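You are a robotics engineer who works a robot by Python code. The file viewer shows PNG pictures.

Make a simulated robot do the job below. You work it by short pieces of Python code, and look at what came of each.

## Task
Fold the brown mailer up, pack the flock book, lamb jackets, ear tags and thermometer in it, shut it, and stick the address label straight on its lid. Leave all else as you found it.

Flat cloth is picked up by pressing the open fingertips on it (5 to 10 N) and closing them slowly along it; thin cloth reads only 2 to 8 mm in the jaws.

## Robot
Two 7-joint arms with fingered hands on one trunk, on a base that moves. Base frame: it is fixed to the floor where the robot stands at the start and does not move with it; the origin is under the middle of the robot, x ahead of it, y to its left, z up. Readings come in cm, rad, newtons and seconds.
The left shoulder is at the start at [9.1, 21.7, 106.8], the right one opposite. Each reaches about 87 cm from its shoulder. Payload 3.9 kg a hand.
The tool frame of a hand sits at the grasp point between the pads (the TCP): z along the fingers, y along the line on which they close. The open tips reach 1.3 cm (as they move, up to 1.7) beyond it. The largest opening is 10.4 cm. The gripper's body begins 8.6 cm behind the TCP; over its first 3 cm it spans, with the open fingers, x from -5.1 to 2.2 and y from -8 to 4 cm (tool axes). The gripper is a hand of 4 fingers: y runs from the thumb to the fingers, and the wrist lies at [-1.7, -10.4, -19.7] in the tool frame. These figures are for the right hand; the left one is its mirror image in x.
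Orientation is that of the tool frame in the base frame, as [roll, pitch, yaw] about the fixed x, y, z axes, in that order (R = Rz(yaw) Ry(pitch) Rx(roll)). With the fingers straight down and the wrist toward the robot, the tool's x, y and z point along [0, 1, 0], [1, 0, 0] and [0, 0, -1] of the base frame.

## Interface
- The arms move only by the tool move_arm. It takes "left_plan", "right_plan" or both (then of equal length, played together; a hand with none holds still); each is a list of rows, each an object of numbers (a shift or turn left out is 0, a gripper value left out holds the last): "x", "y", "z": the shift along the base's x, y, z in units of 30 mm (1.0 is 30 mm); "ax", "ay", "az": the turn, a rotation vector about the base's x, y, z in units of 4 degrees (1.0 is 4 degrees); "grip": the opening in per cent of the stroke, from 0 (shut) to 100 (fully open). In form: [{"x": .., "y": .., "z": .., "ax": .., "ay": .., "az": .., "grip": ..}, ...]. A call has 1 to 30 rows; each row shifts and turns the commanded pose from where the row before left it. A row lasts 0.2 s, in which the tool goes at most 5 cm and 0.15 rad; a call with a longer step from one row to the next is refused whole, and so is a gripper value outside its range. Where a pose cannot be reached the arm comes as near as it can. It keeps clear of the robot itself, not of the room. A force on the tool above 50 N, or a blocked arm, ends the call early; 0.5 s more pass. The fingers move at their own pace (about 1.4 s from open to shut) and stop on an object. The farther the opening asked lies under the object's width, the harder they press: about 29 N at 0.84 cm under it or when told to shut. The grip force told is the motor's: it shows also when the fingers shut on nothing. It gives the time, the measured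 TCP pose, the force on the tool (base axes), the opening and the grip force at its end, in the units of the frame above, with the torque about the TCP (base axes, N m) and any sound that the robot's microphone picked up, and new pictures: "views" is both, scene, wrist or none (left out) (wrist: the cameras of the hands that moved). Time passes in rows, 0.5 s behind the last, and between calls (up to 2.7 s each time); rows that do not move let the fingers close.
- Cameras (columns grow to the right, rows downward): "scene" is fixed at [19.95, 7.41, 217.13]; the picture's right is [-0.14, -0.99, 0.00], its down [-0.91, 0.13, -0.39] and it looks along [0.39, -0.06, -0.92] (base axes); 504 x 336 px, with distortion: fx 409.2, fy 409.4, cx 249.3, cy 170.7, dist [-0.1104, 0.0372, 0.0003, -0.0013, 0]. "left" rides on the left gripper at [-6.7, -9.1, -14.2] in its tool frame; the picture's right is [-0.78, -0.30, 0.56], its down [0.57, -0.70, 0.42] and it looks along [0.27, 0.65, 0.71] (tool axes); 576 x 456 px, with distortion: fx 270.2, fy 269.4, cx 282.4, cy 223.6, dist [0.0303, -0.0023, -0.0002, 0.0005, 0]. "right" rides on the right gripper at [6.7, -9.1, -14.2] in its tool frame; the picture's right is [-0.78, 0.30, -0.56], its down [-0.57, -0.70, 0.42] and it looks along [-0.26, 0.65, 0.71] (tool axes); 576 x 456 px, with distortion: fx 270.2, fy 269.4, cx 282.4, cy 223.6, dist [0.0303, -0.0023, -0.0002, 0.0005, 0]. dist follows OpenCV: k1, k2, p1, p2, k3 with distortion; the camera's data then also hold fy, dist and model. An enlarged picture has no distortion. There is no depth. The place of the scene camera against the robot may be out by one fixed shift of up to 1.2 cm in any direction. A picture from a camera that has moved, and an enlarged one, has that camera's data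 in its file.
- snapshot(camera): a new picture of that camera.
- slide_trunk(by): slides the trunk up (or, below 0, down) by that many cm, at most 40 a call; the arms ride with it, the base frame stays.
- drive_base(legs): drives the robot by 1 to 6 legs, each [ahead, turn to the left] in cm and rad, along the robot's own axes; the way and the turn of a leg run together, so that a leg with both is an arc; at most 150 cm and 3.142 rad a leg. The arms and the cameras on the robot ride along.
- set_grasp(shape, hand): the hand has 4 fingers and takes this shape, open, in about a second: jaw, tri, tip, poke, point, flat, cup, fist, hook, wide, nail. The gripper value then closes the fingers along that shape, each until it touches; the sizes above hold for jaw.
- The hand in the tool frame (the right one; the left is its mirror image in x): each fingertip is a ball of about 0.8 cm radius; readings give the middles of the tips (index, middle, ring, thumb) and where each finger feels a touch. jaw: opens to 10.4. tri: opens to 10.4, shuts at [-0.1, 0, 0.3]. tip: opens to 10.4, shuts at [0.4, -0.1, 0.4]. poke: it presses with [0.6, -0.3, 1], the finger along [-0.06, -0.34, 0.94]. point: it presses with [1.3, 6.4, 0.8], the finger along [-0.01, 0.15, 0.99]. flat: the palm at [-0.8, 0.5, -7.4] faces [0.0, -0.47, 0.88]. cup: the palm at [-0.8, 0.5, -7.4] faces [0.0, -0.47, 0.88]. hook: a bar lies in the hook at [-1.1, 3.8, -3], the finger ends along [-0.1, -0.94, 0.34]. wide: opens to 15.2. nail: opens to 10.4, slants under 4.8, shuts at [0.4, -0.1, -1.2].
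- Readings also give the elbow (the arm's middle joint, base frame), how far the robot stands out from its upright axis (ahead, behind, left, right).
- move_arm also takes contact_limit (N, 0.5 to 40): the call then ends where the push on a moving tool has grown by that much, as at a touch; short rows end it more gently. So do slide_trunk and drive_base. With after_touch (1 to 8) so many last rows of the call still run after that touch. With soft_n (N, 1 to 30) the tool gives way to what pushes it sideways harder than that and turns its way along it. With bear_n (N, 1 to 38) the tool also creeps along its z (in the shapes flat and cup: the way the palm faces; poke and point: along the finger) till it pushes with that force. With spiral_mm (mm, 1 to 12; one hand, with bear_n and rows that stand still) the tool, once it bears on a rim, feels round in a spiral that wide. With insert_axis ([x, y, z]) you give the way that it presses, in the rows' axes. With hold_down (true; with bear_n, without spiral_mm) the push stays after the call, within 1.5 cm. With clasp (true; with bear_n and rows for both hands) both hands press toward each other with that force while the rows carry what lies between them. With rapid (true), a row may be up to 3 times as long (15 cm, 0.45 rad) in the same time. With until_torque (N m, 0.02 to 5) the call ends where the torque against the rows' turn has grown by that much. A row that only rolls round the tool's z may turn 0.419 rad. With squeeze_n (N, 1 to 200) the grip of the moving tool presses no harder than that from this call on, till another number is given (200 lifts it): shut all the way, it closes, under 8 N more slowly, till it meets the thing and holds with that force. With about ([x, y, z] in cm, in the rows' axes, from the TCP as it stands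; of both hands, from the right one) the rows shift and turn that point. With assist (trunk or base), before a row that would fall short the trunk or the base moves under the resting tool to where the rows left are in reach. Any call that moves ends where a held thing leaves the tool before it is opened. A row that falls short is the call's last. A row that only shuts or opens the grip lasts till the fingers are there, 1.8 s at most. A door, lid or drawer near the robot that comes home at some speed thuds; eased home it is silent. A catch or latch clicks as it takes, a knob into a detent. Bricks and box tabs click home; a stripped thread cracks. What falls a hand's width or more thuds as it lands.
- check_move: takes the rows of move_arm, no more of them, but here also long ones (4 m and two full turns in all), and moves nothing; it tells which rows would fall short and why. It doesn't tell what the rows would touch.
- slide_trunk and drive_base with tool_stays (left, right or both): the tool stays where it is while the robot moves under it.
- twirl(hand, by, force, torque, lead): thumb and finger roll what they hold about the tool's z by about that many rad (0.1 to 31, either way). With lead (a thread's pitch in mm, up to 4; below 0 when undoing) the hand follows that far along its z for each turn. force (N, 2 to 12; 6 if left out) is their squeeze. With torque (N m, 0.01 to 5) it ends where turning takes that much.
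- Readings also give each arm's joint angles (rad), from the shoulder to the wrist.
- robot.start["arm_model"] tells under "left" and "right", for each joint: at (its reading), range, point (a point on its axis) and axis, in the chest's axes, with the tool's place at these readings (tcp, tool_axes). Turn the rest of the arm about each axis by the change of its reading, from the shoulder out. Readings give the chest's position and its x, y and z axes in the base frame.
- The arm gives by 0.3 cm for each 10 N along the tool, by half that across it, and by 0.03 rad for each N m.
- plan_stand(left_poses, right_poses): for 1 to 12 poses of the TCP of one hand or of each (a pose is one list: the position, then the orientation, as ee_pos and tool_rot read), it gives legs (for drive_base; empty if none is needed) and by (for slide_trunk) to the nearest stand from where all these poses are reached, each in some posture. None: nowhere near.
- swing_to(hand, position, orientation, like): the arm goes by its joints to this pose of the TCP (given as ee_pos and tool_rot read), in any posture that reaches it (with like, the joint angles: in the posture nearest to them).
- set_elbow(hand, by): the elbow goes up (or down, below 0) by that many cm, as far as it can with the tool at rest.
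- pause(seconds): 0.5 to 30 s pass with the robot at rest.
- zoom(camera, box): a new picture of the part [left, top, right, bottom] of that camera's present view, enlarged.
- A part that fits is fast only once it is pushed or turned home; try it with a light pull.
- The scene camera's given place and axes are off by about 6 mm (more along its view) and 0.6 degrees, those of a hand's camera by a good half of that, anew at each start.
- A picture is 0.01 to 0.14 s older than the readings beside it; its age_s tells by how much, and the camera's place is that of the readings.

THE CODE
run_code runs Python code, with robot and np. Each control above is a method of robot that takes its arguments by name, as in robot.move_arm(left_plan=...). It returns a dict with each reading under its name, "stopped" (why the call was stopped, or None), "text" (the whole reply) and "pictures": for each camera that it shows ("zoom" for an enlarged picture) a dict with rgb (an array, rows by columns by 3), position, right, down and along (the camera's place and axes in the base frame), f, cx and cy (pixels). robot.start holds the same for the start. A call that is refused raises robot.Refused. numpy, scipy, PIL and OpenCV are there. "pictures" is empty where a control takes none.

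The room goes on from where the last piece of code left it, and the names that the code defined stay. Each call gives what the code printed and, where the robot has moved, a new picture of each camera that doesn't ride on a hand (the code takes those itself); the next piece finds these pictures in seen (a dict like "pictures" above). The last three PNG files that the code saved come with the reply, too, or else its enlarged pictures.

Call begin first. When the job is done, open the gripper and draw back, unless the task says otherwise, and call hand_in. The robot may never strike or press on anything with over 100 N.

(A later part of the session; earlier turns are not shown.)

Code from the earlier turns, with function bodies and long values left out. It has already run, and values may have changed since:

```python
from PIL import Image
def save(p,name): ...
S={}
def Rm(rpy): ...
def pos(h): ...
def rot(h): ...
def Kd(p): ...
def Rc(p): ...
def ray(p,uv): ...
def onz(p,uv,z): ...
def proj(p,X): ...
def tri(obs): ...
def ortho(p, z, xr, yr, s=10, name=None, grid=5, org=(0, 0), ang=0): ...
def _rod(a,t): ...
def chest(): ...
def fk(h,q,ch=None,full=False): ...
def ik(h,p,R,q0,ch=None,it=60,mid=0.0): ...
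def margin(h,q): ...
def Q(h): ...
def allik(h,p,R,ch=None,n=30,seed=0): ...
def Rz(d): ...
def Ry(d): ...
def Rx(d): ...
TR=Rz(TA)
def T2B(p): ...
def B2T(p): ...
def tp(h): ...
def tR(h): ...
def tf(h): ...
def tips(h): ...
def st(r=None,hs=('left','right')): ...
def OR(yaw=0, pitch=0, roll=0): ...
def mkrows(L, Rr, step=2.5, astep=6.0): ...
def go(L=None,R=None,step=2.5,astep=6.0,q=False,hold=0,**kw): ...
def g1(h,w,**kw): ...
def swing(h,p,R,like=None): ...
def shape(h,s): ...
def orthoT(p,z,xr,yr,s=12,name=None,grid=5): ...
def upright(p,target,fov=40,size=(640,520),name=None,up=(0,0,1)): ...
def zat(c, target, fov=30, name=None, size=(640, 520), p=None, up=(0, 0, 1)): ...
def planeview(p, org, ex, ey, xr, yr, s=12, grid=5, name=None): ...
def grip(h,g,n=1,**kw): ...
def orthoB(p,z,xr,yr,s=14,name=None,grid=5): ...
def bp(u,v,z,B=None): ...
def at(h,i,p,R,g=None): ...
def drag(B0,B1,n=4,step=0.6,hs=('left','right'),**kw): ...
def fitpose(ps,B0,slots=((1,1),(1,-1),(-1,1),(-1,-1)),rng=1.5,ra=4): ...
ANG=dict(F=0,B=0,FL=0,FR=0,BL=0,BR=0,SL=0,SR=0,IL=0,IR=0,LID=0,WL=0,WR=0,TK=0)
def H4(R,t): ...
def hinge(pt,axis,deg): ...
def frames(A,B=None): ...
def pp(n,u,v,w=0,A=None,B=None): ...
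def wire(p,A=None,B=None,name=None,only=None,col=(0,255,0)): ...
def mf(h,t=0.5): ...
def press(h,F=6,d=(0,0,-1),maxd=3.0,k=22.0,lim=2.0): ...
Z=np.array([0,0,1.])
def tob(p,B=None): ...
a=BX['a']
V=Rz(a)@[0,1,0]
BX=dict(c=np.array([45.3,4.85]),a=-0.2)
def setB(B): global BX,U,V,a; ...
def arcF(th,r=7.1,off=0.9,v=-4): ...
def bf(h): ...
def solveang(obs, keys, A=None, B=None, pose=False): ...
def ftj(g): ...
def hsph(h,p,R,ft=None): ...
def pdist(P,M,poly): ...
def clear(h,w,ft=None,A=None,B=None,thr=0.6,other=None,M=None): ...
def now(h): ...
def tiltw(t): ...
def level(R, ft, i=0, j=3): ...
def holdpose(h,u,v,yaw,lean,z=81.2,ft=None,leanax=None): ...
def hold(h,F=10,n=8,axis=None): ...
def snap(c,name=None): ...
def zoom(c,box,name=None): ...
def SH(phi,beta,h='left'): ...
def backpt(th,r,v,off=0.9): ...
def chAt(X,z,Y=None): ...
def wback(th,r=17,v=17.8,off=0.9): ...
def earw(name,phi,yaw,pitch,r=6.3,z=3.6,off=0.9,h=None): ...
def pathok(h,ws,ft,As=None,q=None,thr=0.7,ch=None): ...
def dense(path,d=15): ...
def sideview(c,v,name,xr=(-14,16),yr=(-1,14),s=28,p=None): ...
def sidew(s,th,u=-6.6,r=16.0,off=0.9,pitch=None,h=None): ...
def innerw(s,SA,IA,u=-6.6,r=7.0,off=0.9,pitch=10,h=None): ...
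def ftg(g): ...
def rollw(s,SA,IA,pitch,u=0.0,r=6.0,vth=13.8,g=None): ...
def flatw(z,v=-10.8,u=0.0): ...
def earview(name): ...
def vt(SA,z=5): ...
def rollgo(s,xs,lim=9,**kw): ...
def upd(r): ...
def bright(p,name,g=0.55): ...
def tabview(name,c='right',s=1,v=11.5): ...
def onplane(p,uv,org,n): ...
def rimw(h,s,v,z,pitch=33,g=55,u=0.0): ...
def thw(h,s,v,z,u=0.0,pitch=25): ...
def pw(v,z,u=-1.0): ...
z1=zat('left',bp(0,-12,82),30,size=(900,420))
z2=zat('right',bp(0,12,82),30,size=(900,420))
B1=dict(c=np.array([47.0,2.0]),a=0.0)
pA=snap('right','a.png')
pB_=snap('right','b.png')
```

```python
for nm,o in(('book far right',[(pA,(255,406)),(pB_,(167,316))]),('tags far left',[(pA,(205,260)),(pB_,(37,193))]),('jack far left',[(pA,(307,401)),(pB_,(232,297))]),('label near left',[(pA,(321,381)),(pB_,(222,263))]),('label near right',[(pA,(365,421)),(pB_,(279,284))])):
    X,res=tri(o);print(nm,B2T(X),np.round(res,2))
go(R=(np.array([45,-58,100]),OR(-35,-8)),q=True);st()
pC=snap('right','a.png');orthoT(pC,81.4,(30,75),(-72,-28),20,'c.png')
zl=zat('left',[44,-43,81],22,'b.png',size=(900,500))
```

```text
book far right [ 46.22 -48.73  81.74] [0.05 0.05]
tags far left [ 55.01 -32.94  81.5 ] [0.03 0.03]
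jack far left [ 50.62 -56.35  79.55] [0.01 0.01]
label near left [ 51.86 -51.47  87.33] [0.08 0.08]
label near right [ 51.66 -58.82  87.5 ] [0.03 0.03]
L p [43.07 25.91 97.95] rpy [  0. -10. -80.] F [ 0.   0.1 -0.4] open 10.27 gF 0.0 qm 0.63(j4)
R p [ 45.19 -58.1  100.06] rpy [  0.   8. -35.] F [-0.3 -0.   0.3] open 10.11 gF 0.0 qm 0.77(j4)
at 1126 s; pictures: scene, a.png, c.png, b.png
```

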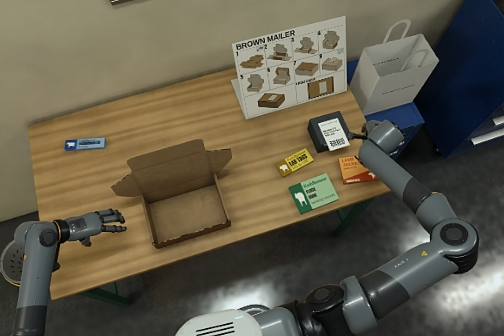

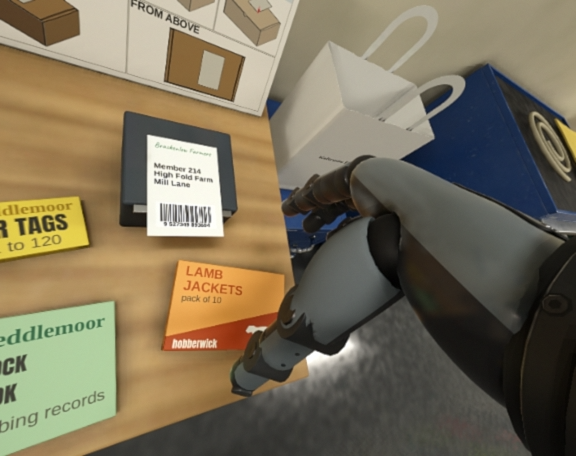

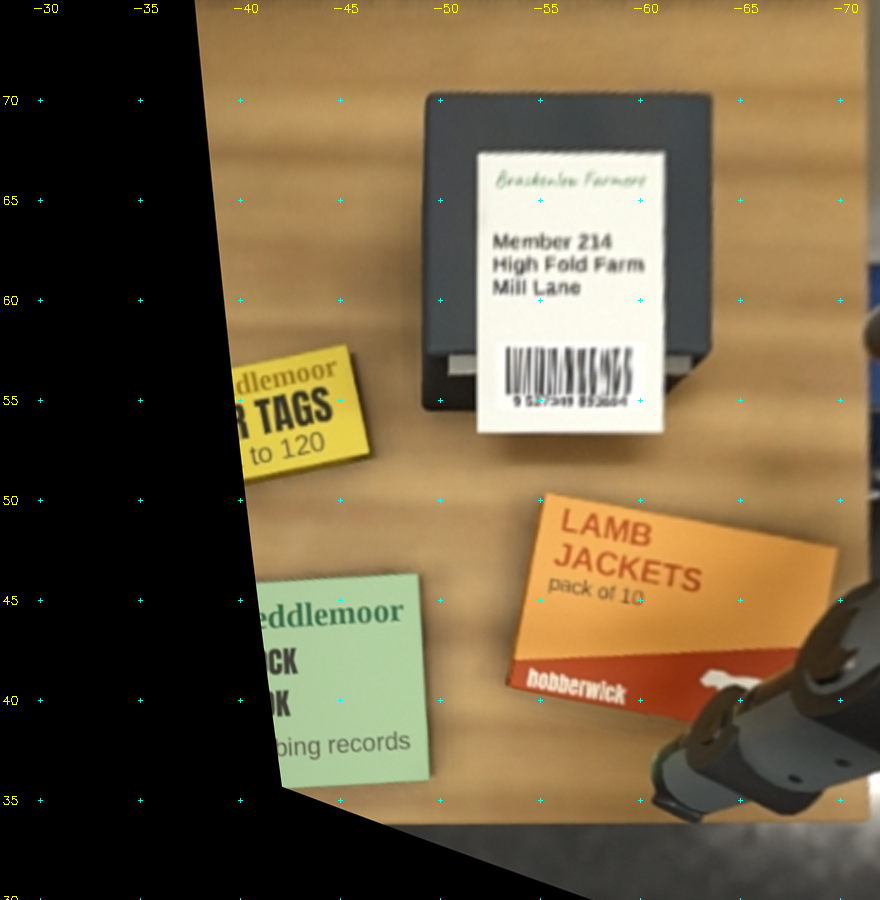

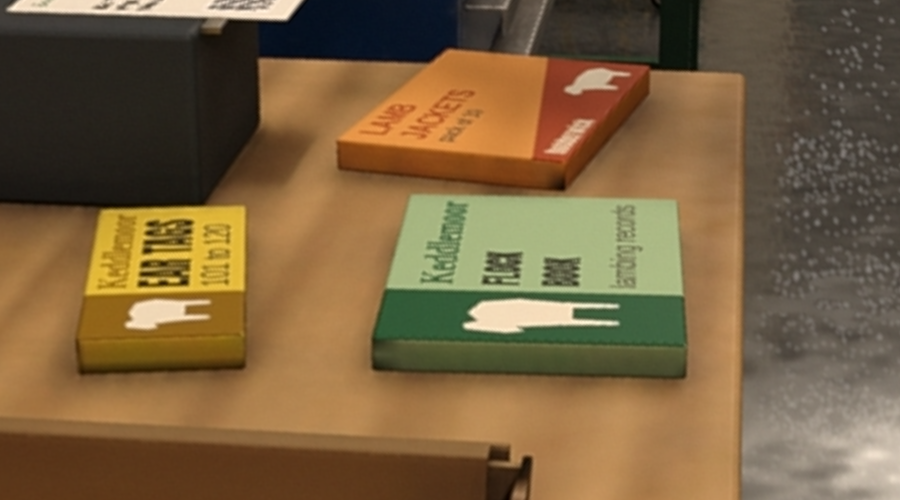

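```python
go(R=(np.array([41,-42,92]),OR(3)),q=True)
shape('right','wide')
FW={}
for g in(100,88,80,72,64,56):
    grip('right',g);upd(robot.pause(seconds=0.5));FW[g]=np.array(S['right_fingertips']);print(g,S['right_opening'],S['right_fingertips'])
grip('right',80)
v=zat('left',tp('right')+[0,0,5],24,size=(800,800));planeview(v,tp('right'),[-1,0,0],[0,0,1],(-12,12),(-4,17),25,1,'a.png')
```

```text
100 15.17 [[1.54, 8.35, -1.49], [-1.17, 8.37, -1.29], [-3.72, 8.41, -1.68], [-0.04, -8.43, -1.41]]
88 13.34 [[1.45, 7.27, -0.55], [-1.11, 7.52, -0.62], [-3.57, 7.44, -0.89], [0.01, -7.57, -0.57]]
80 12.05 [[1.25, 6.79, -0.23], [-1.05, 6.9, -0.13], [-3.6, 6.87, -0.52], [-0.03, -6.87, -0.4]]
72 11.05 [[1.33, 6.11, 0.15], [-1.07, 6.18, 0.31], [-3.46, 6.29, -0.08], [-0.03, -6.26, -0.13]]
64 9.4 [[1.28, 5.54, 0.42], [-1.14, 5.53, 0.43], [-3.28, 5.67, 0.05], [0.02, -5.74, 0.22]]
56 8.48 [[1.11, 4.94, 0.46], [-1.11, 4.99, 0.46], [-3.44, 5.12, 0.03], [-0.03, -5.07, 0.36]]
at 1140 s; pictures: scene, a.png
```

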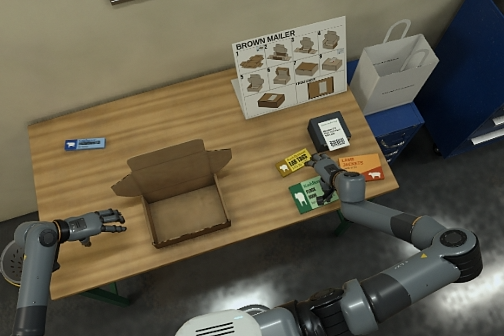

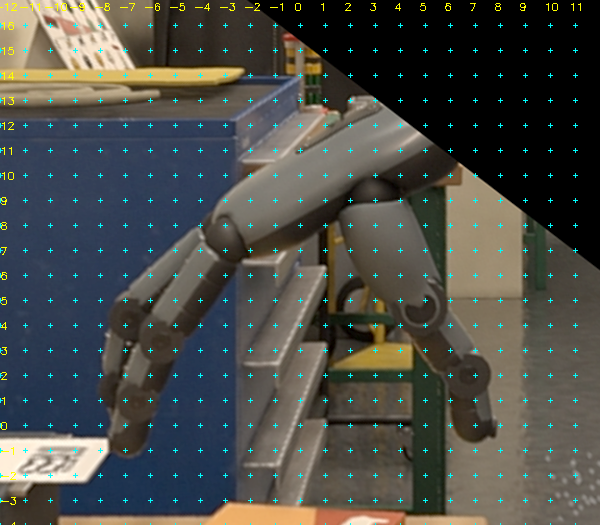

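```python
def pick(h,c,ang,g0,sq=12,pitch=1.0,ztouch=81.0,xoff=0.5):
    R=OR(ang,pitch);s=1 if h=='right' else -1
    p=np.array([c[0],c[1],0.])+R@np.array([xoff*s,0,0])*[1,1,0]
    g1(h,[(p+Z*88,R,g0),(p+Z*(ztouch+1.6),R,g0)],q=True,step=1.5,hold=2,squeeze_n=sq)
    return p,R
p,R=pick('right',(40.8,-41.85),3.1,80)
pr=snap('right','a.png');zat('left',[41,-42,82],18,'b.png');print(tips('right'))
orthoT(pr,81.12,(30,52),(-52,-30),25,'c.png',grid=2)
```

```text
[[ 47.51 -39.63  82.79]
 [ 47.82 -41.97  82.68]
 [ 47.77 -44.5   83.01]
 [ 33.9  -41.57  82.76]]
at 1142 s; pictures: scene, a.png, b.png, c.png
```

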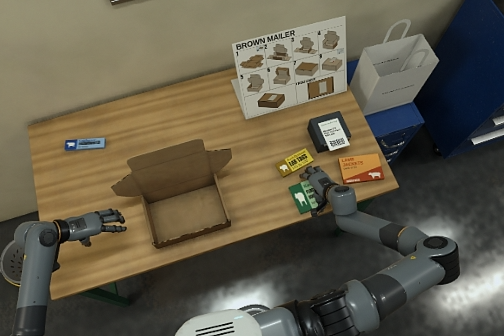

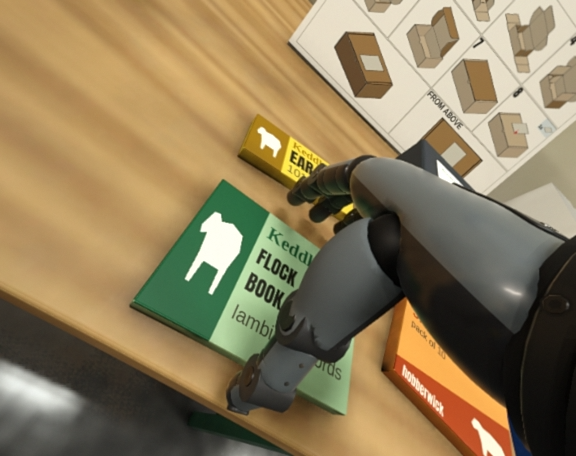

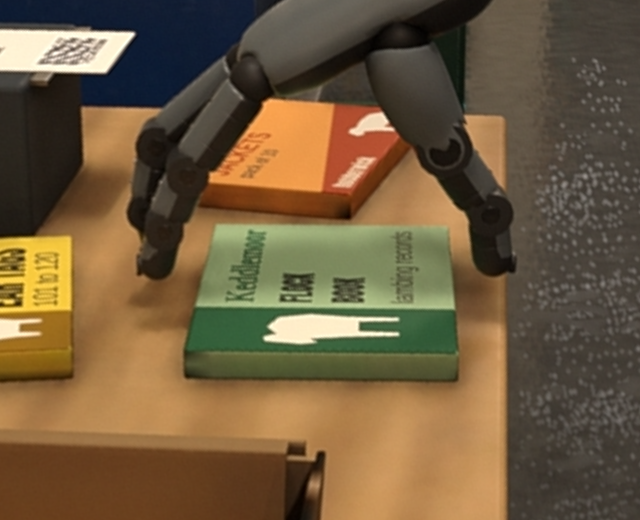

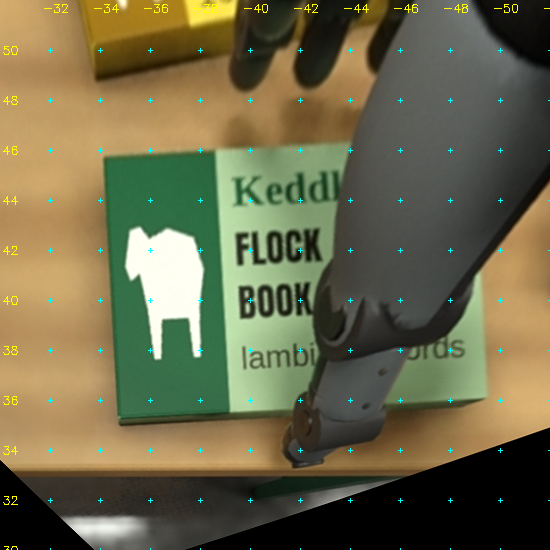

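```python
def down_close(h,zmin,sq=12,g1_=None):
    if g1_ is not None: grip(h,g1_)
    rows=mkrows(*(([(np.r_[tp(h)[:2],zmin],)],None) if h=='left' else (None,[(np.r_[tp(h)[:2],zmin],)])),step=0.15)
    r=upd(robot.move_arm(**{h+'_plan':rows[h][:30]},contact_limit=2.5));print('touch',tp(h),tips(h)[:,2],tf(h),S.get(h+'_touch'))
    r=upd(robot.move_arm(**{h+'_plan':[{'grip':0.}]*8},bear_n=2,squeeze_n=sq));print('closed',tp(h),tips(h)[:,2],tf(h),S[h+'_opening'],S[h+'_gripper_force'],S.get(h+'_touch'))
down_close('right',80.3,12,76)
r=go(R=(tp('right')+Z*2.5,),step=0.4,hold=4)
zat('left',[41,-42,83],18,'b.png')
```

```text
touch [ 40.87 -41.26  80.91] [81.05 80.89 81.34 80.98] [-0.2  -0.57  0.9 ] [None, [-1.23, 6.89, 0.93], None, None]
closed [ 40.84 -41.25  81.11] [80.98 80.78 81.13 80.85] [1.38 0.37 3.1 ] 10.17 11.9 [[1.18, 5.03, 0.04], [-1.21, 5.26, 0.7], [-3.47, 5.13, 0.05], [-0.04, -5.4, -0.16]]
  | left_mean force: [-0.17, -0.39, -0.07]
  | right_mean force: [-0.1, -0.16, -1.14]
  | right_touch: [[1.16, 5.12, 0.06], [-1.11, 5.2, 0.33], [-3.57, 5.16, 0.13], [0.0, -5.36, -0.25]]
R p [ 40.83 -41.46  83.48] rpy [ 0. -1.  3.] F [-1.2  0.1 -1.7] open 10.16 gF 12.3 qm 0.69(j4)
at 1151 s; pictures: scene, b.png
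```

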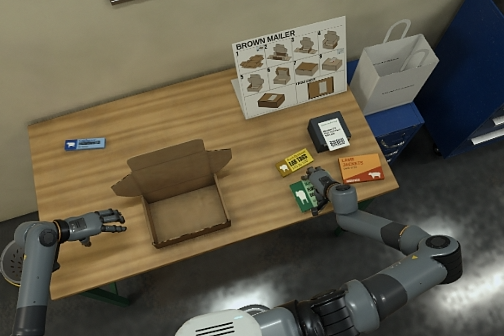

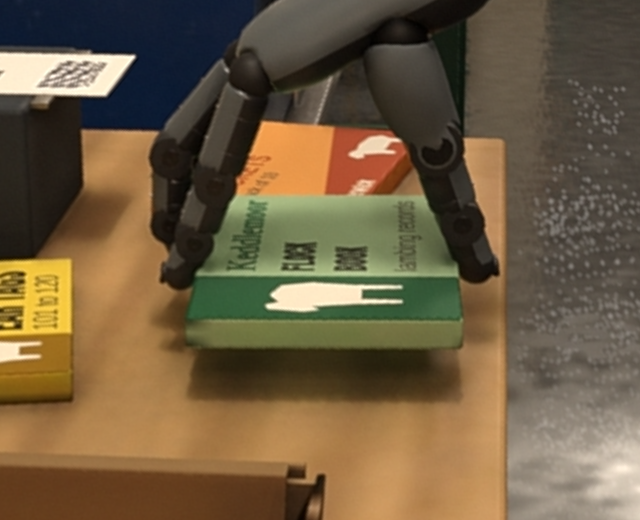

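```python
go(R=[(np.array([42,-38,93]),),(np.array([45,-22,93]),OR(0,1))],step=1.5,q=True)
ANG.update(F=88,B=88,LID=-5,WL=0)
pl=snap('left');pr=snap('right');wire(pl,name='l.png',only=['floor','F','B','IR','SL','LID']);wire(pr,name='r.png',only=['floor','F','B','IL','SR','LID'])
sc=zoom('scene',[100,135,250,255]);wire(sc,name='a.png',only=['floor','F','B','IL','SR','LID'])
```

```text
at 1158 s; pictures: scene, l.png, r.png, a.png
```

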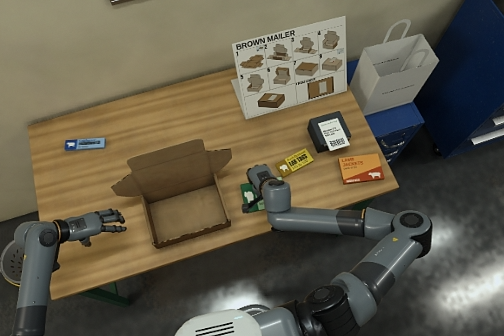

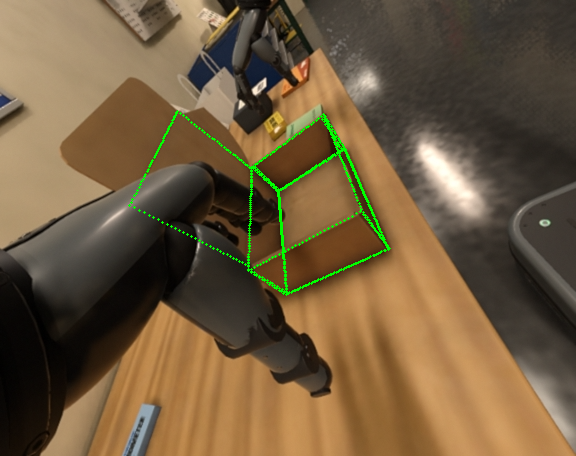

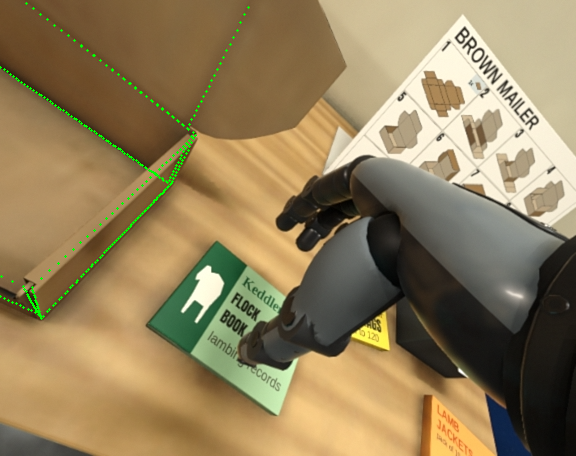

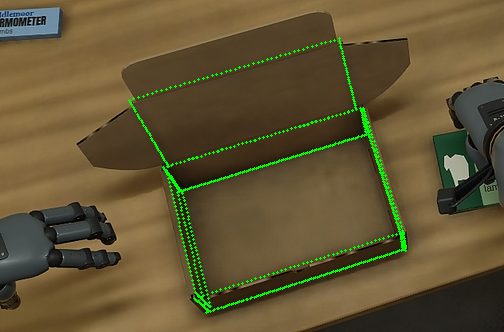

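```python
r=upd(robot.pause(seconds=0.5));st(r);print(S['right_fingertips'])
pr=snap('right');orthoT(pr,81.12,(32,62),(-42,-8),25,'c.png',grid=2)
zat('left',[45,-24,84],22,'b.png')
```

```text
| left_mean force: [-0.25, 0.0, -0.21]
  | right_mean force: [0.36, 0.06, 0.13]
L p [43.04 25.97 97.97] rpy [  0. -10. -80.] F [ 0.6  0.1 -0.4] open 10.27 gF 0.1 qm 0.64(j4)
R p [ 44.98 -21.71  93.02] rpy [-0. -1.  0.] F [ 0.6 -0.8 -0.5] open 0.02 gF 8.9 qm 0.32(j4)
[[0.75, 0.44, 0.39], [-1.12, 0.4, 0.42], [-3.05, 0.41, -0.02], [-0.03, -0.83, 0.28]]
at 1159 s; pictures: scene, c.png, b.png
```

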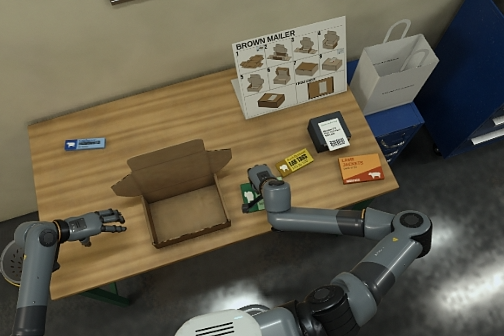

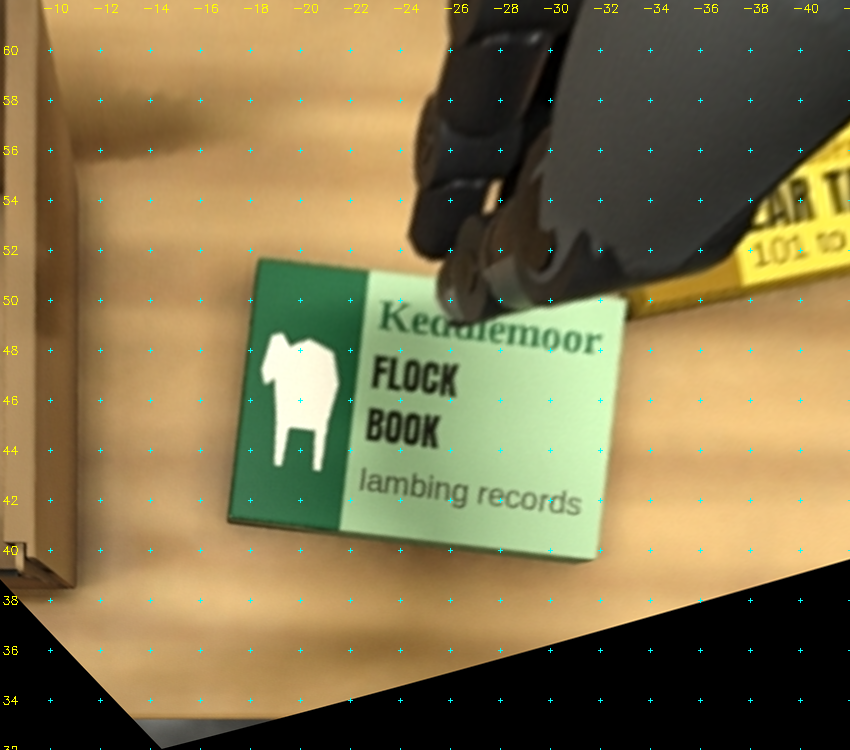

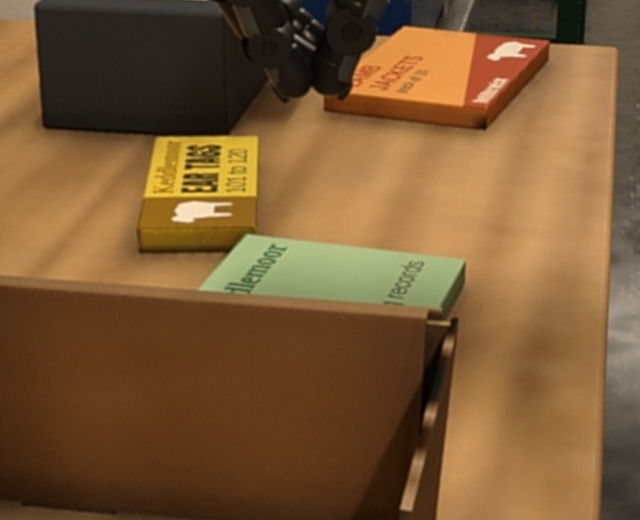

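```python
grip('right',80)
p,R=pick('right',(45.65,-25.1),-6.5,80,xoff=0.3)
down_close('right',80.3,8,76)
go(R=(tp('right')+Z*1.6,),step=0.4,hold=2,q=True)
def watch(h,n,dt=2):
    for i in range(n):
        f=mf(h,dt);t=S.get(h+'_touch') or [None]*4;ft=np.array(S[h+'_fingertips'])
        print(round(S['time']),'Fz %.2f'%f[2],S[h+'_opening'],S[h+'_gripper_force'],[None if x is None else (np.array(x)-ft[k])[1:].round(2).tolist() for k,x in enumerate(t)])
watch('right',6)
zat('right',tp('right')+[0,3,-1],60,'b.png')
```

```text
touch [ 45.65 -25.08  80.7 ] [80.9  80.79 81.17 80.81] [0.48 0.42 1.  ] [None, [-0.85, 6.87, 0.88], None, None]
closed [ 45.66 -24.85  81.16] [80.86 81.02 81.28 81.09] [ 0.71 -0.02  3.5 ] 10.09 8.3 [[1.15, 4.7, -0.1], [-1.1, 4.99, 0.62], [-3.39, 4.84, -0.01], [0.04, -5.68, -0.33]]
1172 Fz -1.42 10.14 7.8 [[-0.54, -0.38], [-0.48, -0.1], [-0.56, -0.05], [0.65, -0.14]]
1174 Fz -1.24 9.95 8.0 [[-0.67, -0.37], [-0.51, 0.04], [-0.65, -0.09], [0.53, -0.22]]
1176 Fz -1.21 10.26 7.9 [[-0.58, -0.38], [-0.55, 0.02], [-0.56, -0.01], [0.63, -0.18]]
1178 Fz -1.29 10.11 8.4 [[-0.52, -0.44], [-0.48, -0.02], [-0.69, -0.09], [0.58, -0.18]]
1180 Fz -1.36 10.11 8.0 [[-0.59, -0.3], [-0.45, -0.03], [-0.65, 0.02], [0.69, -0.13]]
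1182 Fz -1.43 10.0 7.6 [[-0.54, -0.36], [-0.61, 0.02], [-0.62, 0.17], [0.72, -0.12]]
at 1182 s; pictures: scene, b.png
```

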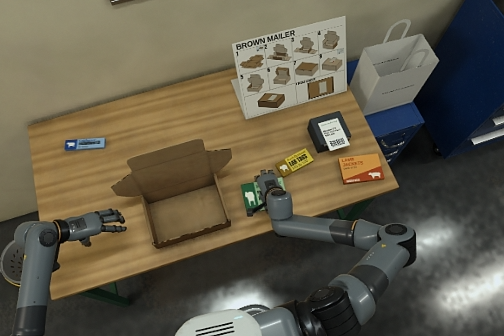

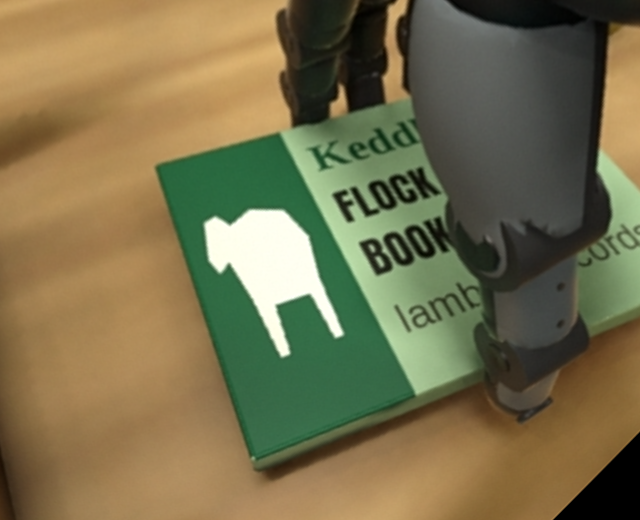

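```python
p0=tp('right')
for i in range(2):
    go(R=[(p0+[-3,0,1.0],),(p0+[0,3,0],),(p0,)],step=0.5,q=True);watch('right',1,0.5)
    go(R=[(p0+[0,0,2],),(p0,),(p0+[0,0,2],),(p0,)],step=0.5,q=True);watch('right',1,0.5)
zat('right',tp('right')+[0,3,-1],60,'b.png')
```

```text
1188 Fz -1.05 10.31 8.2 [[-0.54, -0.41], [-0.46, 0.05], [-0.61, 0.07], [0.7, -0.09]]
1192 Fz -1.53 10.08 8.1 [[-0.57, -0.39], [-0.46, 0.03], [-0.55, 0.16], [0.61, -0.22]]
1197 Fz -1.21 10.07 8.0 [[-0.54, -0.29], [-0.47, -0.05], [-0.62, 0.16], [0.6, -0.16]]
1202 Fz -1.54 10.19 7.9 [[-0.5, -0.33], [-0.48, 0.02], [-0.65, 0.26], [0.55, -0.26]]
at 1202 s; pictures: scene, b.png
```

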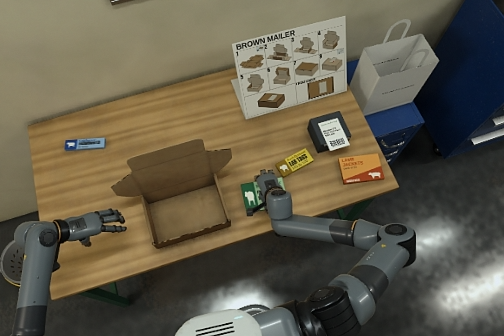

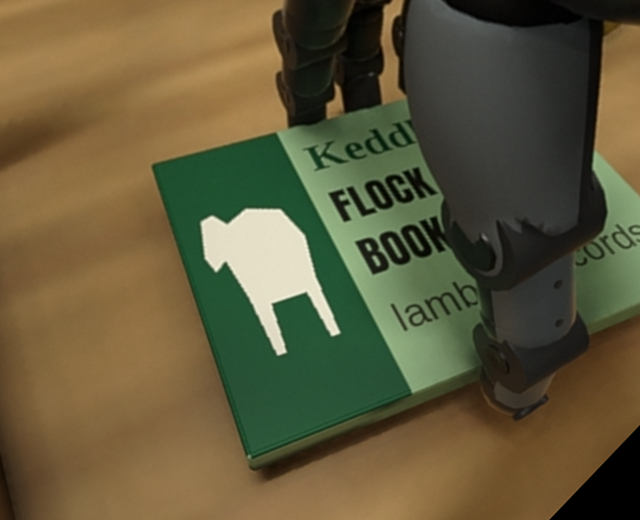

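```python
go(R=[(np.array([47.2,-21.0,tp('right')[2]]),OR(0,1))],step=0.5,astep=2,q=True)
def setdown(h,zmin,lim=2.5):
    rows=mkrows(*(([(np.r_[tp(h)[:2],zmin],)],None) if h=='left' else (None,[(np.r_[tp(h)[:2],zmin],)])),step=0.2)
    r=upd(robot.move_arm(**{h+'_plan':rows[h][:30]},contact_limit=lim));print('down',tp(h),tf(h),r['stopped'])
setdown('right',80.6)
grip('right',78);go(R=(tp('right')+Z*1.6,OR(0,1,4)),q=True,step=0.5)
pr=snap('right');orthoT(pr,81.12,(36,58),(-34,-8),25,'c.png',grid=2);print(tips('right'))
```

```text
down [ 47.05 -21.07  81.17] [-0.09  0.63 -1.1 ] stopped in row 10 (right hand): the force on the tool changed by as much as was asked; the commanded pose now lies on the row's line, as far along as the tool got
[[ 53.52 -19.82  83.01]
 [ 53.88 -22.18  83.04]
 [ 53.87 -24.66  83.27]
 [ 40.51 -21.17  83.08]]
at 1209 s; pictures: scene, c.png
```

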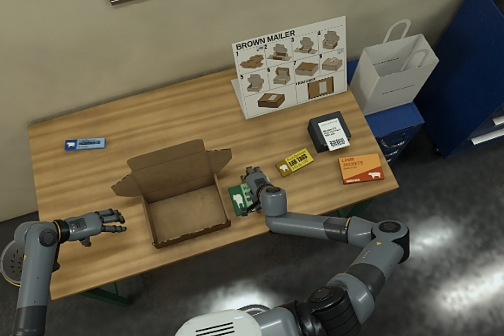

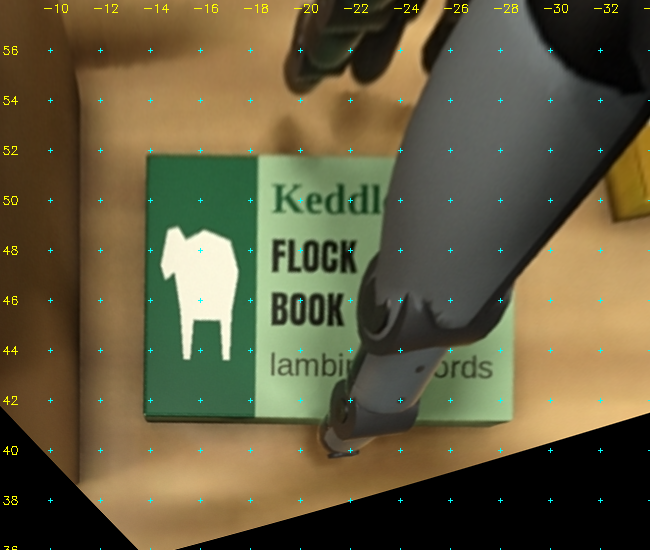

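```python
go(R=(np.array([46.7,-21.15,82.4]),OR(-0.4,1,6.5)),q=True,step=0.5)
down_close('right',80.3,8,75)
go(R=(tp('right')+Z*1.6,),step=0.4,hold=2,q=True);watch('right',1,0.5)
p0=tp('right')
for i in range(2):
    go(R=[(p0+[0,-2,2],),(p0,),(p0+[0,0,2],),(p0,)],step=0.7,q=True);watch('right',1,0.5)
zat('right',tp('right')+[0,3,-1],60,'b.png')
pl=snap('left');sc=zoom('scene',[130,170,250,255],'a.png')
```

```text
touch [ 46.53 -21.06  81.09] [81.2  81.05 81.03 81.12] [ 0.21 -0.54  0.  ] [None, [-1.63, 6.79, 1.02], None, None]
closed [ 46.63 -21.12  81.26] [81.15 80.91 81.03 81.14] [-0.79 -0.47  4.3 ] 9.29 8.3 [[1.19, 5.05, 0.21], [-1.3, 5.45, 0.81], [-3.42, 4.89, -0.01], [-0.05, -5.51, -0.07]]
1217 Fz -1.46 9.18 8.0 [[-0.58, -0.05], [-0.61, -0.13], [-0.68, 0.09], [0.72, -0.07]]
1222 Fz -1.39 10.01 7.8 [[-0.5, -0.11], [-0.62, 0.03], [-0.55, 0.07], [0.78, -0.02]]
STOPPED: stopped in row 15 (right hand): the held thing left the tool; the commanded pose is now the measured one
  | stopped in row 15 (right hand): the held thing left the tool; the commanded pose is now the measured one
R p [ 46.64 -20.98  83.59] rpy [ 7. -1. -0.] F [ 0.4  0.  -0.4] open 8.06 gF 0.0 qm 0.63(j4)
1226 Fz 0.17 6.17 0.0 [None, None, None, None]
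at 1228 s; pictures: scene, b.png, a.png
```

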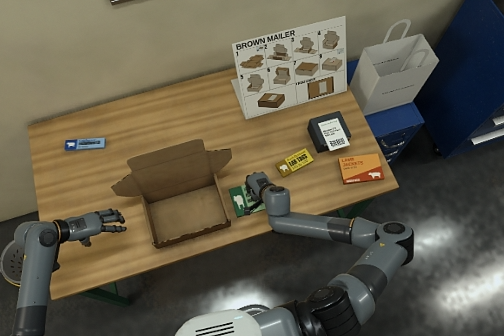

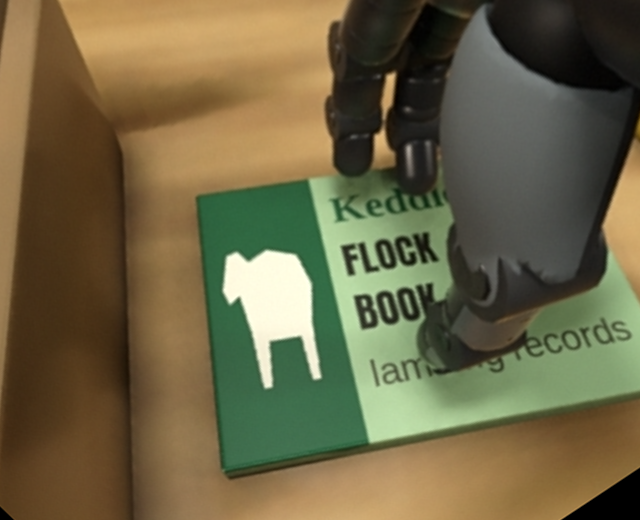

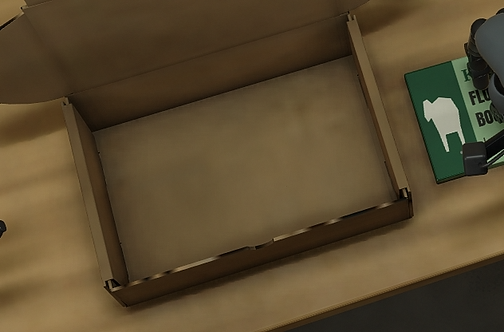

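```python
grip('right',80)
go(R=(np.array([56,-37,96]),OR(-10,-12),80),q=True,step=1.5)
pr=snap('right');orthoT(pr,81.13,(36,64),(-52,-8),22,'c.png',grid=2)
```

```text
at 1233 s; pictures: scene, c.png
```

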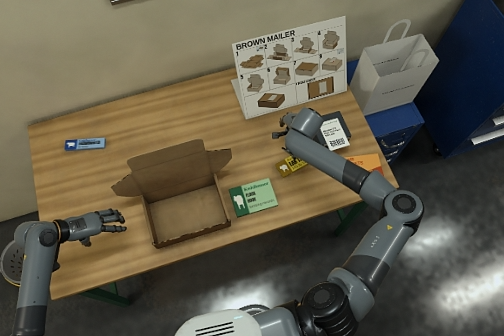

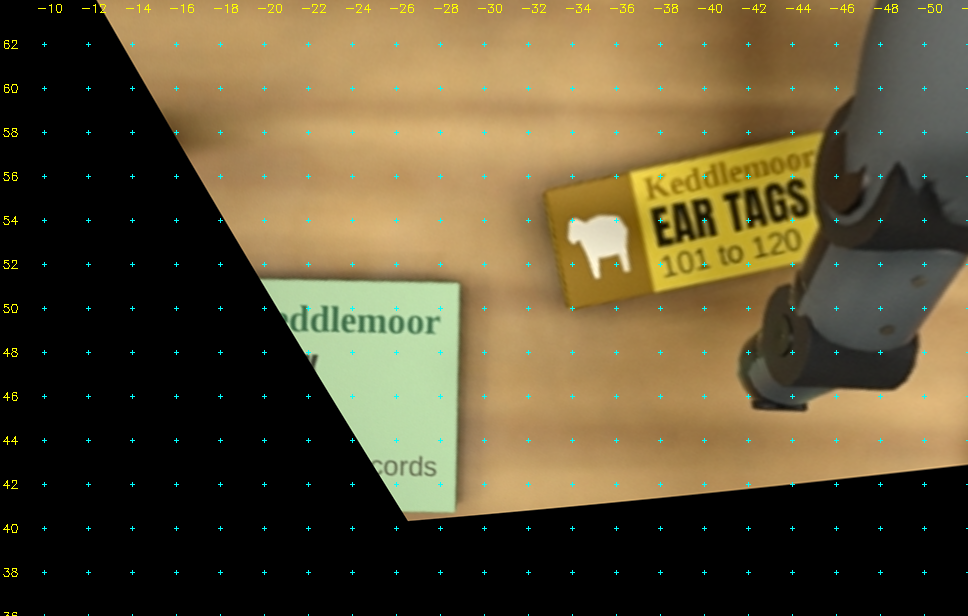

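```python
def pick2(h,c,ang,g0,g1v,sq=8,pitch=2.5,roll=2.5,xoff=0.1,zs=82.6,dz=0.1,high=87):
    s=1 if h=='right' else -1;R=OR(ang,pitch,roll*s)
    p=np.array([c[0],c[1],0.])+Rz(ang)@[0,xoff*s,0]
    g1(h,[(p+Z*high,R,g0),(p+Z*zs,R,g0)],q=True,step=1.5,hold=2,squeeze_n=sq)
    grip(h,g1v)
    rows=mkrows(*(([(np.r_[tp(h)[:2],80.2],)],None) if h=='left' else (None,[(np.r_[tp(h)[:2],80.2],)])),step=0.15)
    r=upd(robot.move_arm(**{h+'_plan':rows[h][:30]},contact_limit=2.5));print('touch',tp(h),tips(h)[:,2],tf(h))
    if dz: g1(h,(tp(h)+Z*dz,),q=True)
    grip(h,0,squeeze_n=sq);f=mf(h);print('closed',tp(h),tips(h)[:,2],f,S[h+'_opening'],S[h+'_gripper_force'],S.get(h+'_touch'))
pick2('right',(46.05,-21.5),-1.2,80,75)
go(R=(tp('right')+Z*2.0,),step=0.4,hold=2,q=True);watch('right',1,0.5)
if S['right_opening']>9:
    z=tp('right')[2]
    r=go(R=(np.array([53.6,-38.3,z]),OR(8,2.5,2.5)),step=0.6,astep=1.5,q=True);watch('right',1,0.5)
    if S['right_opening']>9: setdown('right',81.8,2.0)
zat('right',tp('right')+[0,3,-1],60,'b.png')
```

```text
touch [ 45.95 -21.26  80.76] [81.05 80.94 81.17 80.65] [0.36 1.46 1.9 ]
closed [ 46.02 -21.29  80.98] [80.82 80.87 81.09 80.93] [1.01 0.06 2.28] 11.45 6.2 [[1.16, 4.5, -0.01], [-1.58, 5.66, 1.21], [-3.32, 4.58, -0.04], [0.02, -5.94, -0.63]]
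STOPPED: stopped in row 7 (right hand): the held thing left the tool; the commanded pose is now the measured one
  | left_mean force: [0.19, 0.84, -0.66]
  | right_mean force: [1.05, 0.76, 0.27]
  | stopped in row 7 (right hand): the held thing left the tool; the commanded pose is now the measured one
R p [ 46.05 -21.39  82.91] rpy [ 2. -3. -1.] F [-0.8  0.  -0.1] open 6.43 gF 0.0 qm 0.61(j4)
1246 Fz -0.18 3.03 0.1 [None, None, None, None]
at 1247 s; pictures: scene, b.png
```

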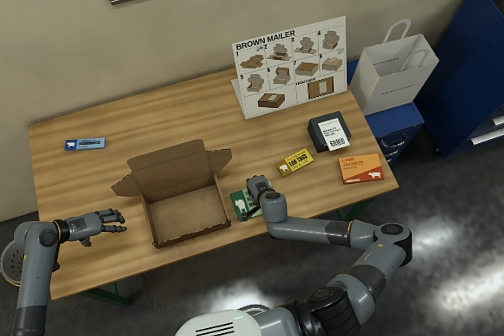

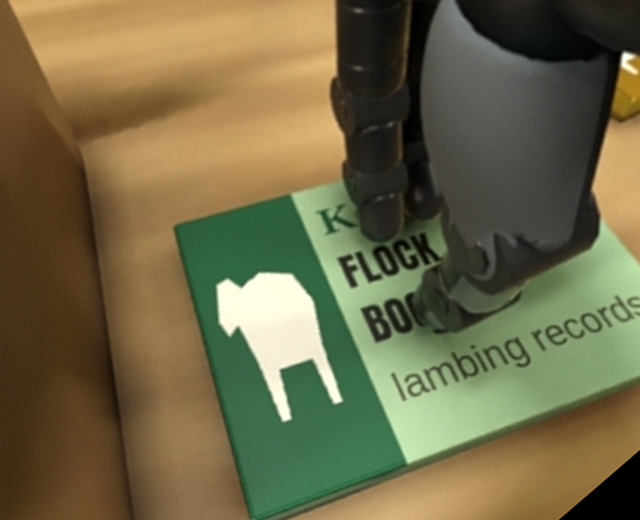

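```python
grip('right',80)
go(R=(np.array([46,-24,87]),OR(0,1),80),q=True)
pr=snap('right');orthoT(pr,81.12,(36,58),(-34,-8),25,'c.png',grid=2)
```

```text
at 1249 s; pictures: scene, c.png
```

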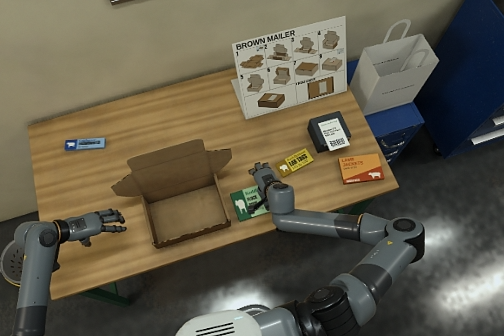

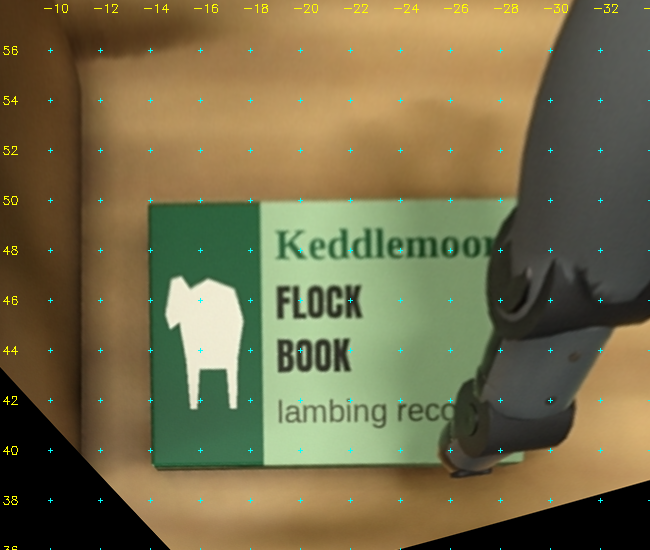

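```python
p,R=pick('right',(44.75,-21.4),0.7,80,xoff=0.15,sq=8)
down_close('right',80.3,8,76)
go(R=(tp('right')+Z*1.9,),step=0.4,hold=2,q=True);watch('right',1,0.5)
if S['right_opening']>9:
    z=tp('right')[2]
    r=go(R=(np.array([53.6,-38.3,z]),OR(8,1,0)),step=0.6,astep=1.5,q=True);watch('right',1,0.5)
    if S['right_opening']>9: setdown('right',81.8,2.0)
zat('right',tp('right')+[0,3,-1],60,'b.png')
```

```text
touch [ 44.88 -21.08  80.81] [80.99 80.82 81.2  80.93] [-0.67  0.83  0.3 ] [None, [-1.06, 6.97, 0.97], None, None]
closed [ 44.72 -21.31  81.02] [80.84 80.68 81.13 80.77] [-1.11 -0.52  3.6 ] 9.42 7.9 [[1.19, 5.18, -0.15], [-1.2, 5.7, 1.03], [-3.4, 5.0, -0.02], [-0.03, -5.41, -0.36]]
STOPPED: stopped in row 7 (right hand): the held thing left the tool; the commanded pose is now the measured one
  | left_mean force: [-0.52, 0.08, 0.49]
  | right_mean force: [0.03, 0.14, -0.1]
  | stopped in row 7 (right hand): the held thing left the tool; the commanded pose is now the measured one
R p [ 44.82 -21.34  83.04] rpy [-0. -1.  1.] F [ 0.4 -0.1  0.3] open 8.19 gF 0.0 qm 0.57(j4)
1261 Fz -0.10 6.24 0.1 [None, None, None, None]
at 1262 s; pictures: scene, b.png
```

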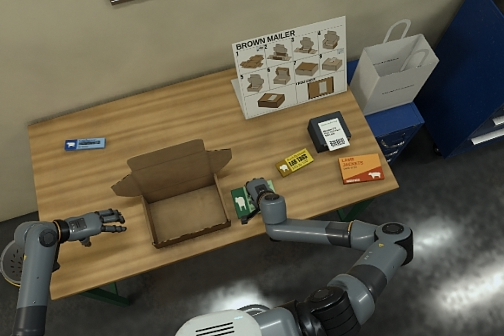

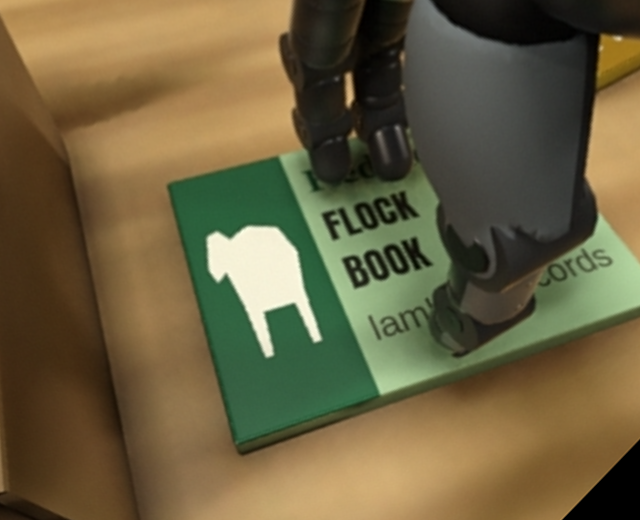

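```python
grip('right',80)
go(R=(np.array([45,-24,87]),OR(0,1),80),q=True)
pr=snap('right');orthoT(pr,81.12,(34,56),(-34,-8),25,'c.png',grid=2)
print(B2T(chest()[0]))
for Xb,cz in((-6.7,128.6),(-6.7,118),(-14,118)):
  ch=chAt(Xb,cz)
  for Y in(-22,-35,-45):
    for yaw in(0,20):
        q=Q('right');es=[]
        for pit,X_,z in((20,34,90),(50,30,85),(75,27.5,80.5),(75,31.5,80.5),(50,33,92),(25,45,97)):
            q,e=ik('right',T2B([X_,Y,z]),TR@OR(yaw,pit),q,ch,80,0.3);es.append('%.1f/%.2f(j%d)'%(e,margin('right',q).min(),margin('right',q).argmin()+1))
            if X_==31.5:el=B2T(fk('right',q,ch,True)[2][3])
        print(Xb,cz,Y,yaw,es,el)
```

```text
[ -6.63   0.05 128.2 ]
-6.7 128.6 -22 0 ['0.0/0.25(j4)', '0.0/0.55(j7)', '0.0/0.25(j7)', '0.0/0.23(j7)', '0.0/0.49(j4)', '0.0/0.30(j4)'] [  1.22 -39.02 104.9 ]
-6.7 128.6 -22 20 ['0.0/0.31(j4)', '0.0/0.38(j1)', '0.0/0.68(j6)', '0.0/0.73(j6)', '0.0/0.34(j4)', '0.0/0.32(j4)'] [ -7.07 -36.85 104.52]
-6.7 128.6 -35 0 ['0.0/0.37(j4)', '0.0/0.35(j1)', '0.0/0.63(j1)', '0.0/0.73(j1)', '0.0/0.32(j1)', '0.0/0.35(j4)'] [ -9.95 -34.96 104.43]
-6.7 128.6 -35 20 ['0.0/0.42(j1)', '0.0/0.44(j1)', '0.0/0.56(j6)', '0.0/0.60(j6)', '0.0/0.39(j1)', '0.0/0.52(j4)'] [ -6.37 -37.5  104.74]
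-6.7 128.6 -45 0 ['4.2/0.03(j7)', '4.9/0.03(j7)', '11.6/0.03(j7)', '12.0/0.03(j7)', '4.1/0.03(j7)', '0.0/0.59(j4)'] [  2.33 -43.65 109.06]
-6.7 128.6 -45 20 ['0.0/0.42(j1)', '0.0/0.56(j1)', '0.0/0.34(j6)', '0.0/0.36(j6)', '0.0/0.42(j1)', '0.0/0.72(j4)'] [ -0.32 -38.49 104.53]
-6.7 118 -22 0 ['8.8/0.03(j4)', '0.0/0.33(j4)', '0.0/0.42(j6)', '0.0/0.44(j7)', '0.0/0.14(j4)', '0.0/0.06(j4)'] [ -0.91 -45.05 100.03]
-6.7 118 -22 20 ['0.0/0.05(j4)', '0.0/0.31(j7)', '0.0/0.19(j7)', '0.0/0.15(j7)', '0.0/0.21(j4)', '0.0/0.14(j4)'] [  3.81 -47.69 104.37]
-6.7 118 -35 0 ['0.0/0.13(j4)', '0.0/0.23(j7)', '0.0/0.13(j7)', '0.0/0.12(j7)', '0.0/0.18(j7)', '0.0/0.25(j4)'] [ -1.43 -48.48 105.62]
-6.7 118 -35 20 ['16.3/0.03(j7)', '5.4/0.03(j7)', '5.2/0.03(j7)', '6.3/0.03(j7)', '8.0/0.03(j7)', '27.5/0.03(j2)'] [  4.74 -49.44 108.67]
-6.7 118 -45 0 ['12.6/0.03(j7)', '4.6/0.03(j7)', '5.9/0.03(j7)', '6.0/0.03(j7)', '6.6/0.03(j7)', '1.8/0.03(j3)'] [ -0.36 -49.57 108.13]
-6.7 118 -45 20 ['0.0/0.24(j4)', '0.0/0.50(j4)', '0.0/0.57(j6)', '0.0/0.64(j1)', '0.0/0.49(j1)', '0.0/0.49(j1)'] [-10.5  -42.53  99.98]
-14 118 -22 0 ['0.0/0.09(j4)', '0.0/0.43(j4)', '0.0/0.43(j7)', '0.0/0.41(j7)', '0.0/0.29(j4)', '0.0/0.30(j4)'] [ -4.73 -44.02  98.89]
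-14 118 -22 20 ['0.0/0.16(j4)', '0.0/0.44(j4)', '0.0/0.64(j1)', '0.0/0.73(j4)', '0.0/0.25(j4)', '0.0/0.32(j4)'] [-14.1  -41.16  97.04]
-14 118 -35 0 ['0.0/0.28(j4)', '0.0/0.27(j7)', '0.0/0.11(j7)', '0.0/0.10(j7)', '0.0/0.26(j7)', '0.0/0.39(j4)'] [ -5.53 -47.7  104.06]
-14 118 -35 20 ['0.0/0.39(j4)', '0.0/0.51(j1)', '0.0/0.63(j1)', '0.0/0.74(j1)', '0.0/0.50(j4)', '0.0/0.52(j4)'] [-16.07 -39.3   96.17]
-14 118 -45 0 ['6.9/0.03(j7)', '4.2/0.03(j7)', '6.3/0.03(j7)', '6.7/0.03(j7)', '5.5/0.03(j7)', '0.0/0.58(j4)'] [ -4.51 -48.87 106.61]
-14 118 -45 20 ['0.0/0.42(j1)', '0.0/0.61(j1)', '0.0/0.75(j1)', '0.0/0.80(j6)', '0.0/0.59(j1)', '0.0/0.78(j2)'] [-12.99 -39.24  95.17]
at 1265 s; pictures: scene, c.png
```

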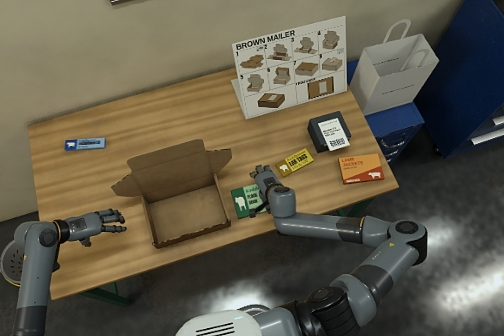

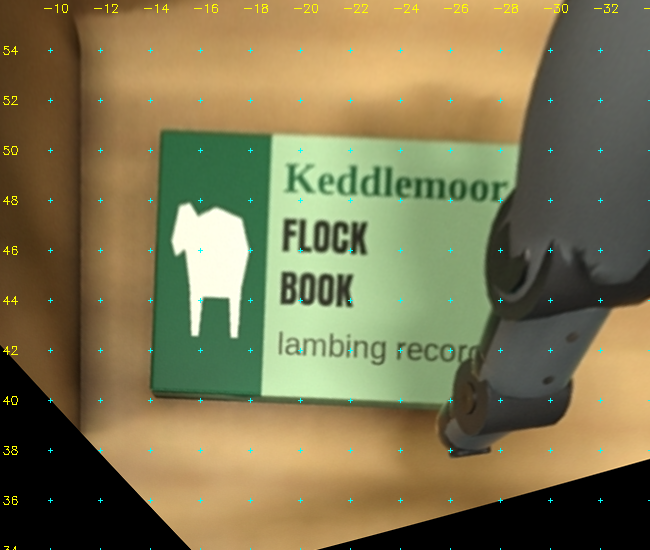

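```python
p,R=pick('right',(45.3,-21.55),-2.2,80,xoff=0.3,sq=6)
down_close('right',80.3,6,76)
z=tp('right')[2]+0.03
go(R=[(np.array([41,-27,z]),OR(0,1)),(np.array([35.25,-28,z]),OR(0,1))],step=0.6,astep=2,hold=2)
grip('right',82)
go(R=(np.array([35.2,-30,86]),OR(0,1),82),q=True,step=1)
pr=snap('right');orthoT(pr,81.12,(26,46),(-40,-14),25,'c.png',grid=2)
```

```text
touch [ 45.39 -21.3   80.81] [80.95 80.87 81.2  80.91] [-0.48 -0.42  0.8 ] None
closed [ 45.31 -21.22  81.06] [81.03 80.76 81.21 80.76] [ 0.08 -0.72  3.7 ] 10.42 6.0 [[1.19, 5.21, -0.11], [-1.08, 6.22, 1.22], [-3.4, 5.07, -0.05], [0.06, -5.25, -0.19]]
  | left_mean force: [-0.2, 0.08, 0.22]
  | right_mean force: [1.46, 0.55, 3.07]
  | right_touch: [[1.3, 5.17, -0.16], [-1.31, 6.32, 1.24], [-3.42, 5.09, -0.05], [-0.02, -5.24, -0.36]]
R p [ 35.27 -28.21  81.07] rpy [ 0. -1. -0.] F [ 1.1 -0.7  3.3] open 10.62 gF 6.7 qm 0.45(j4)
at 1282 s; pictures: scene, c.png
```

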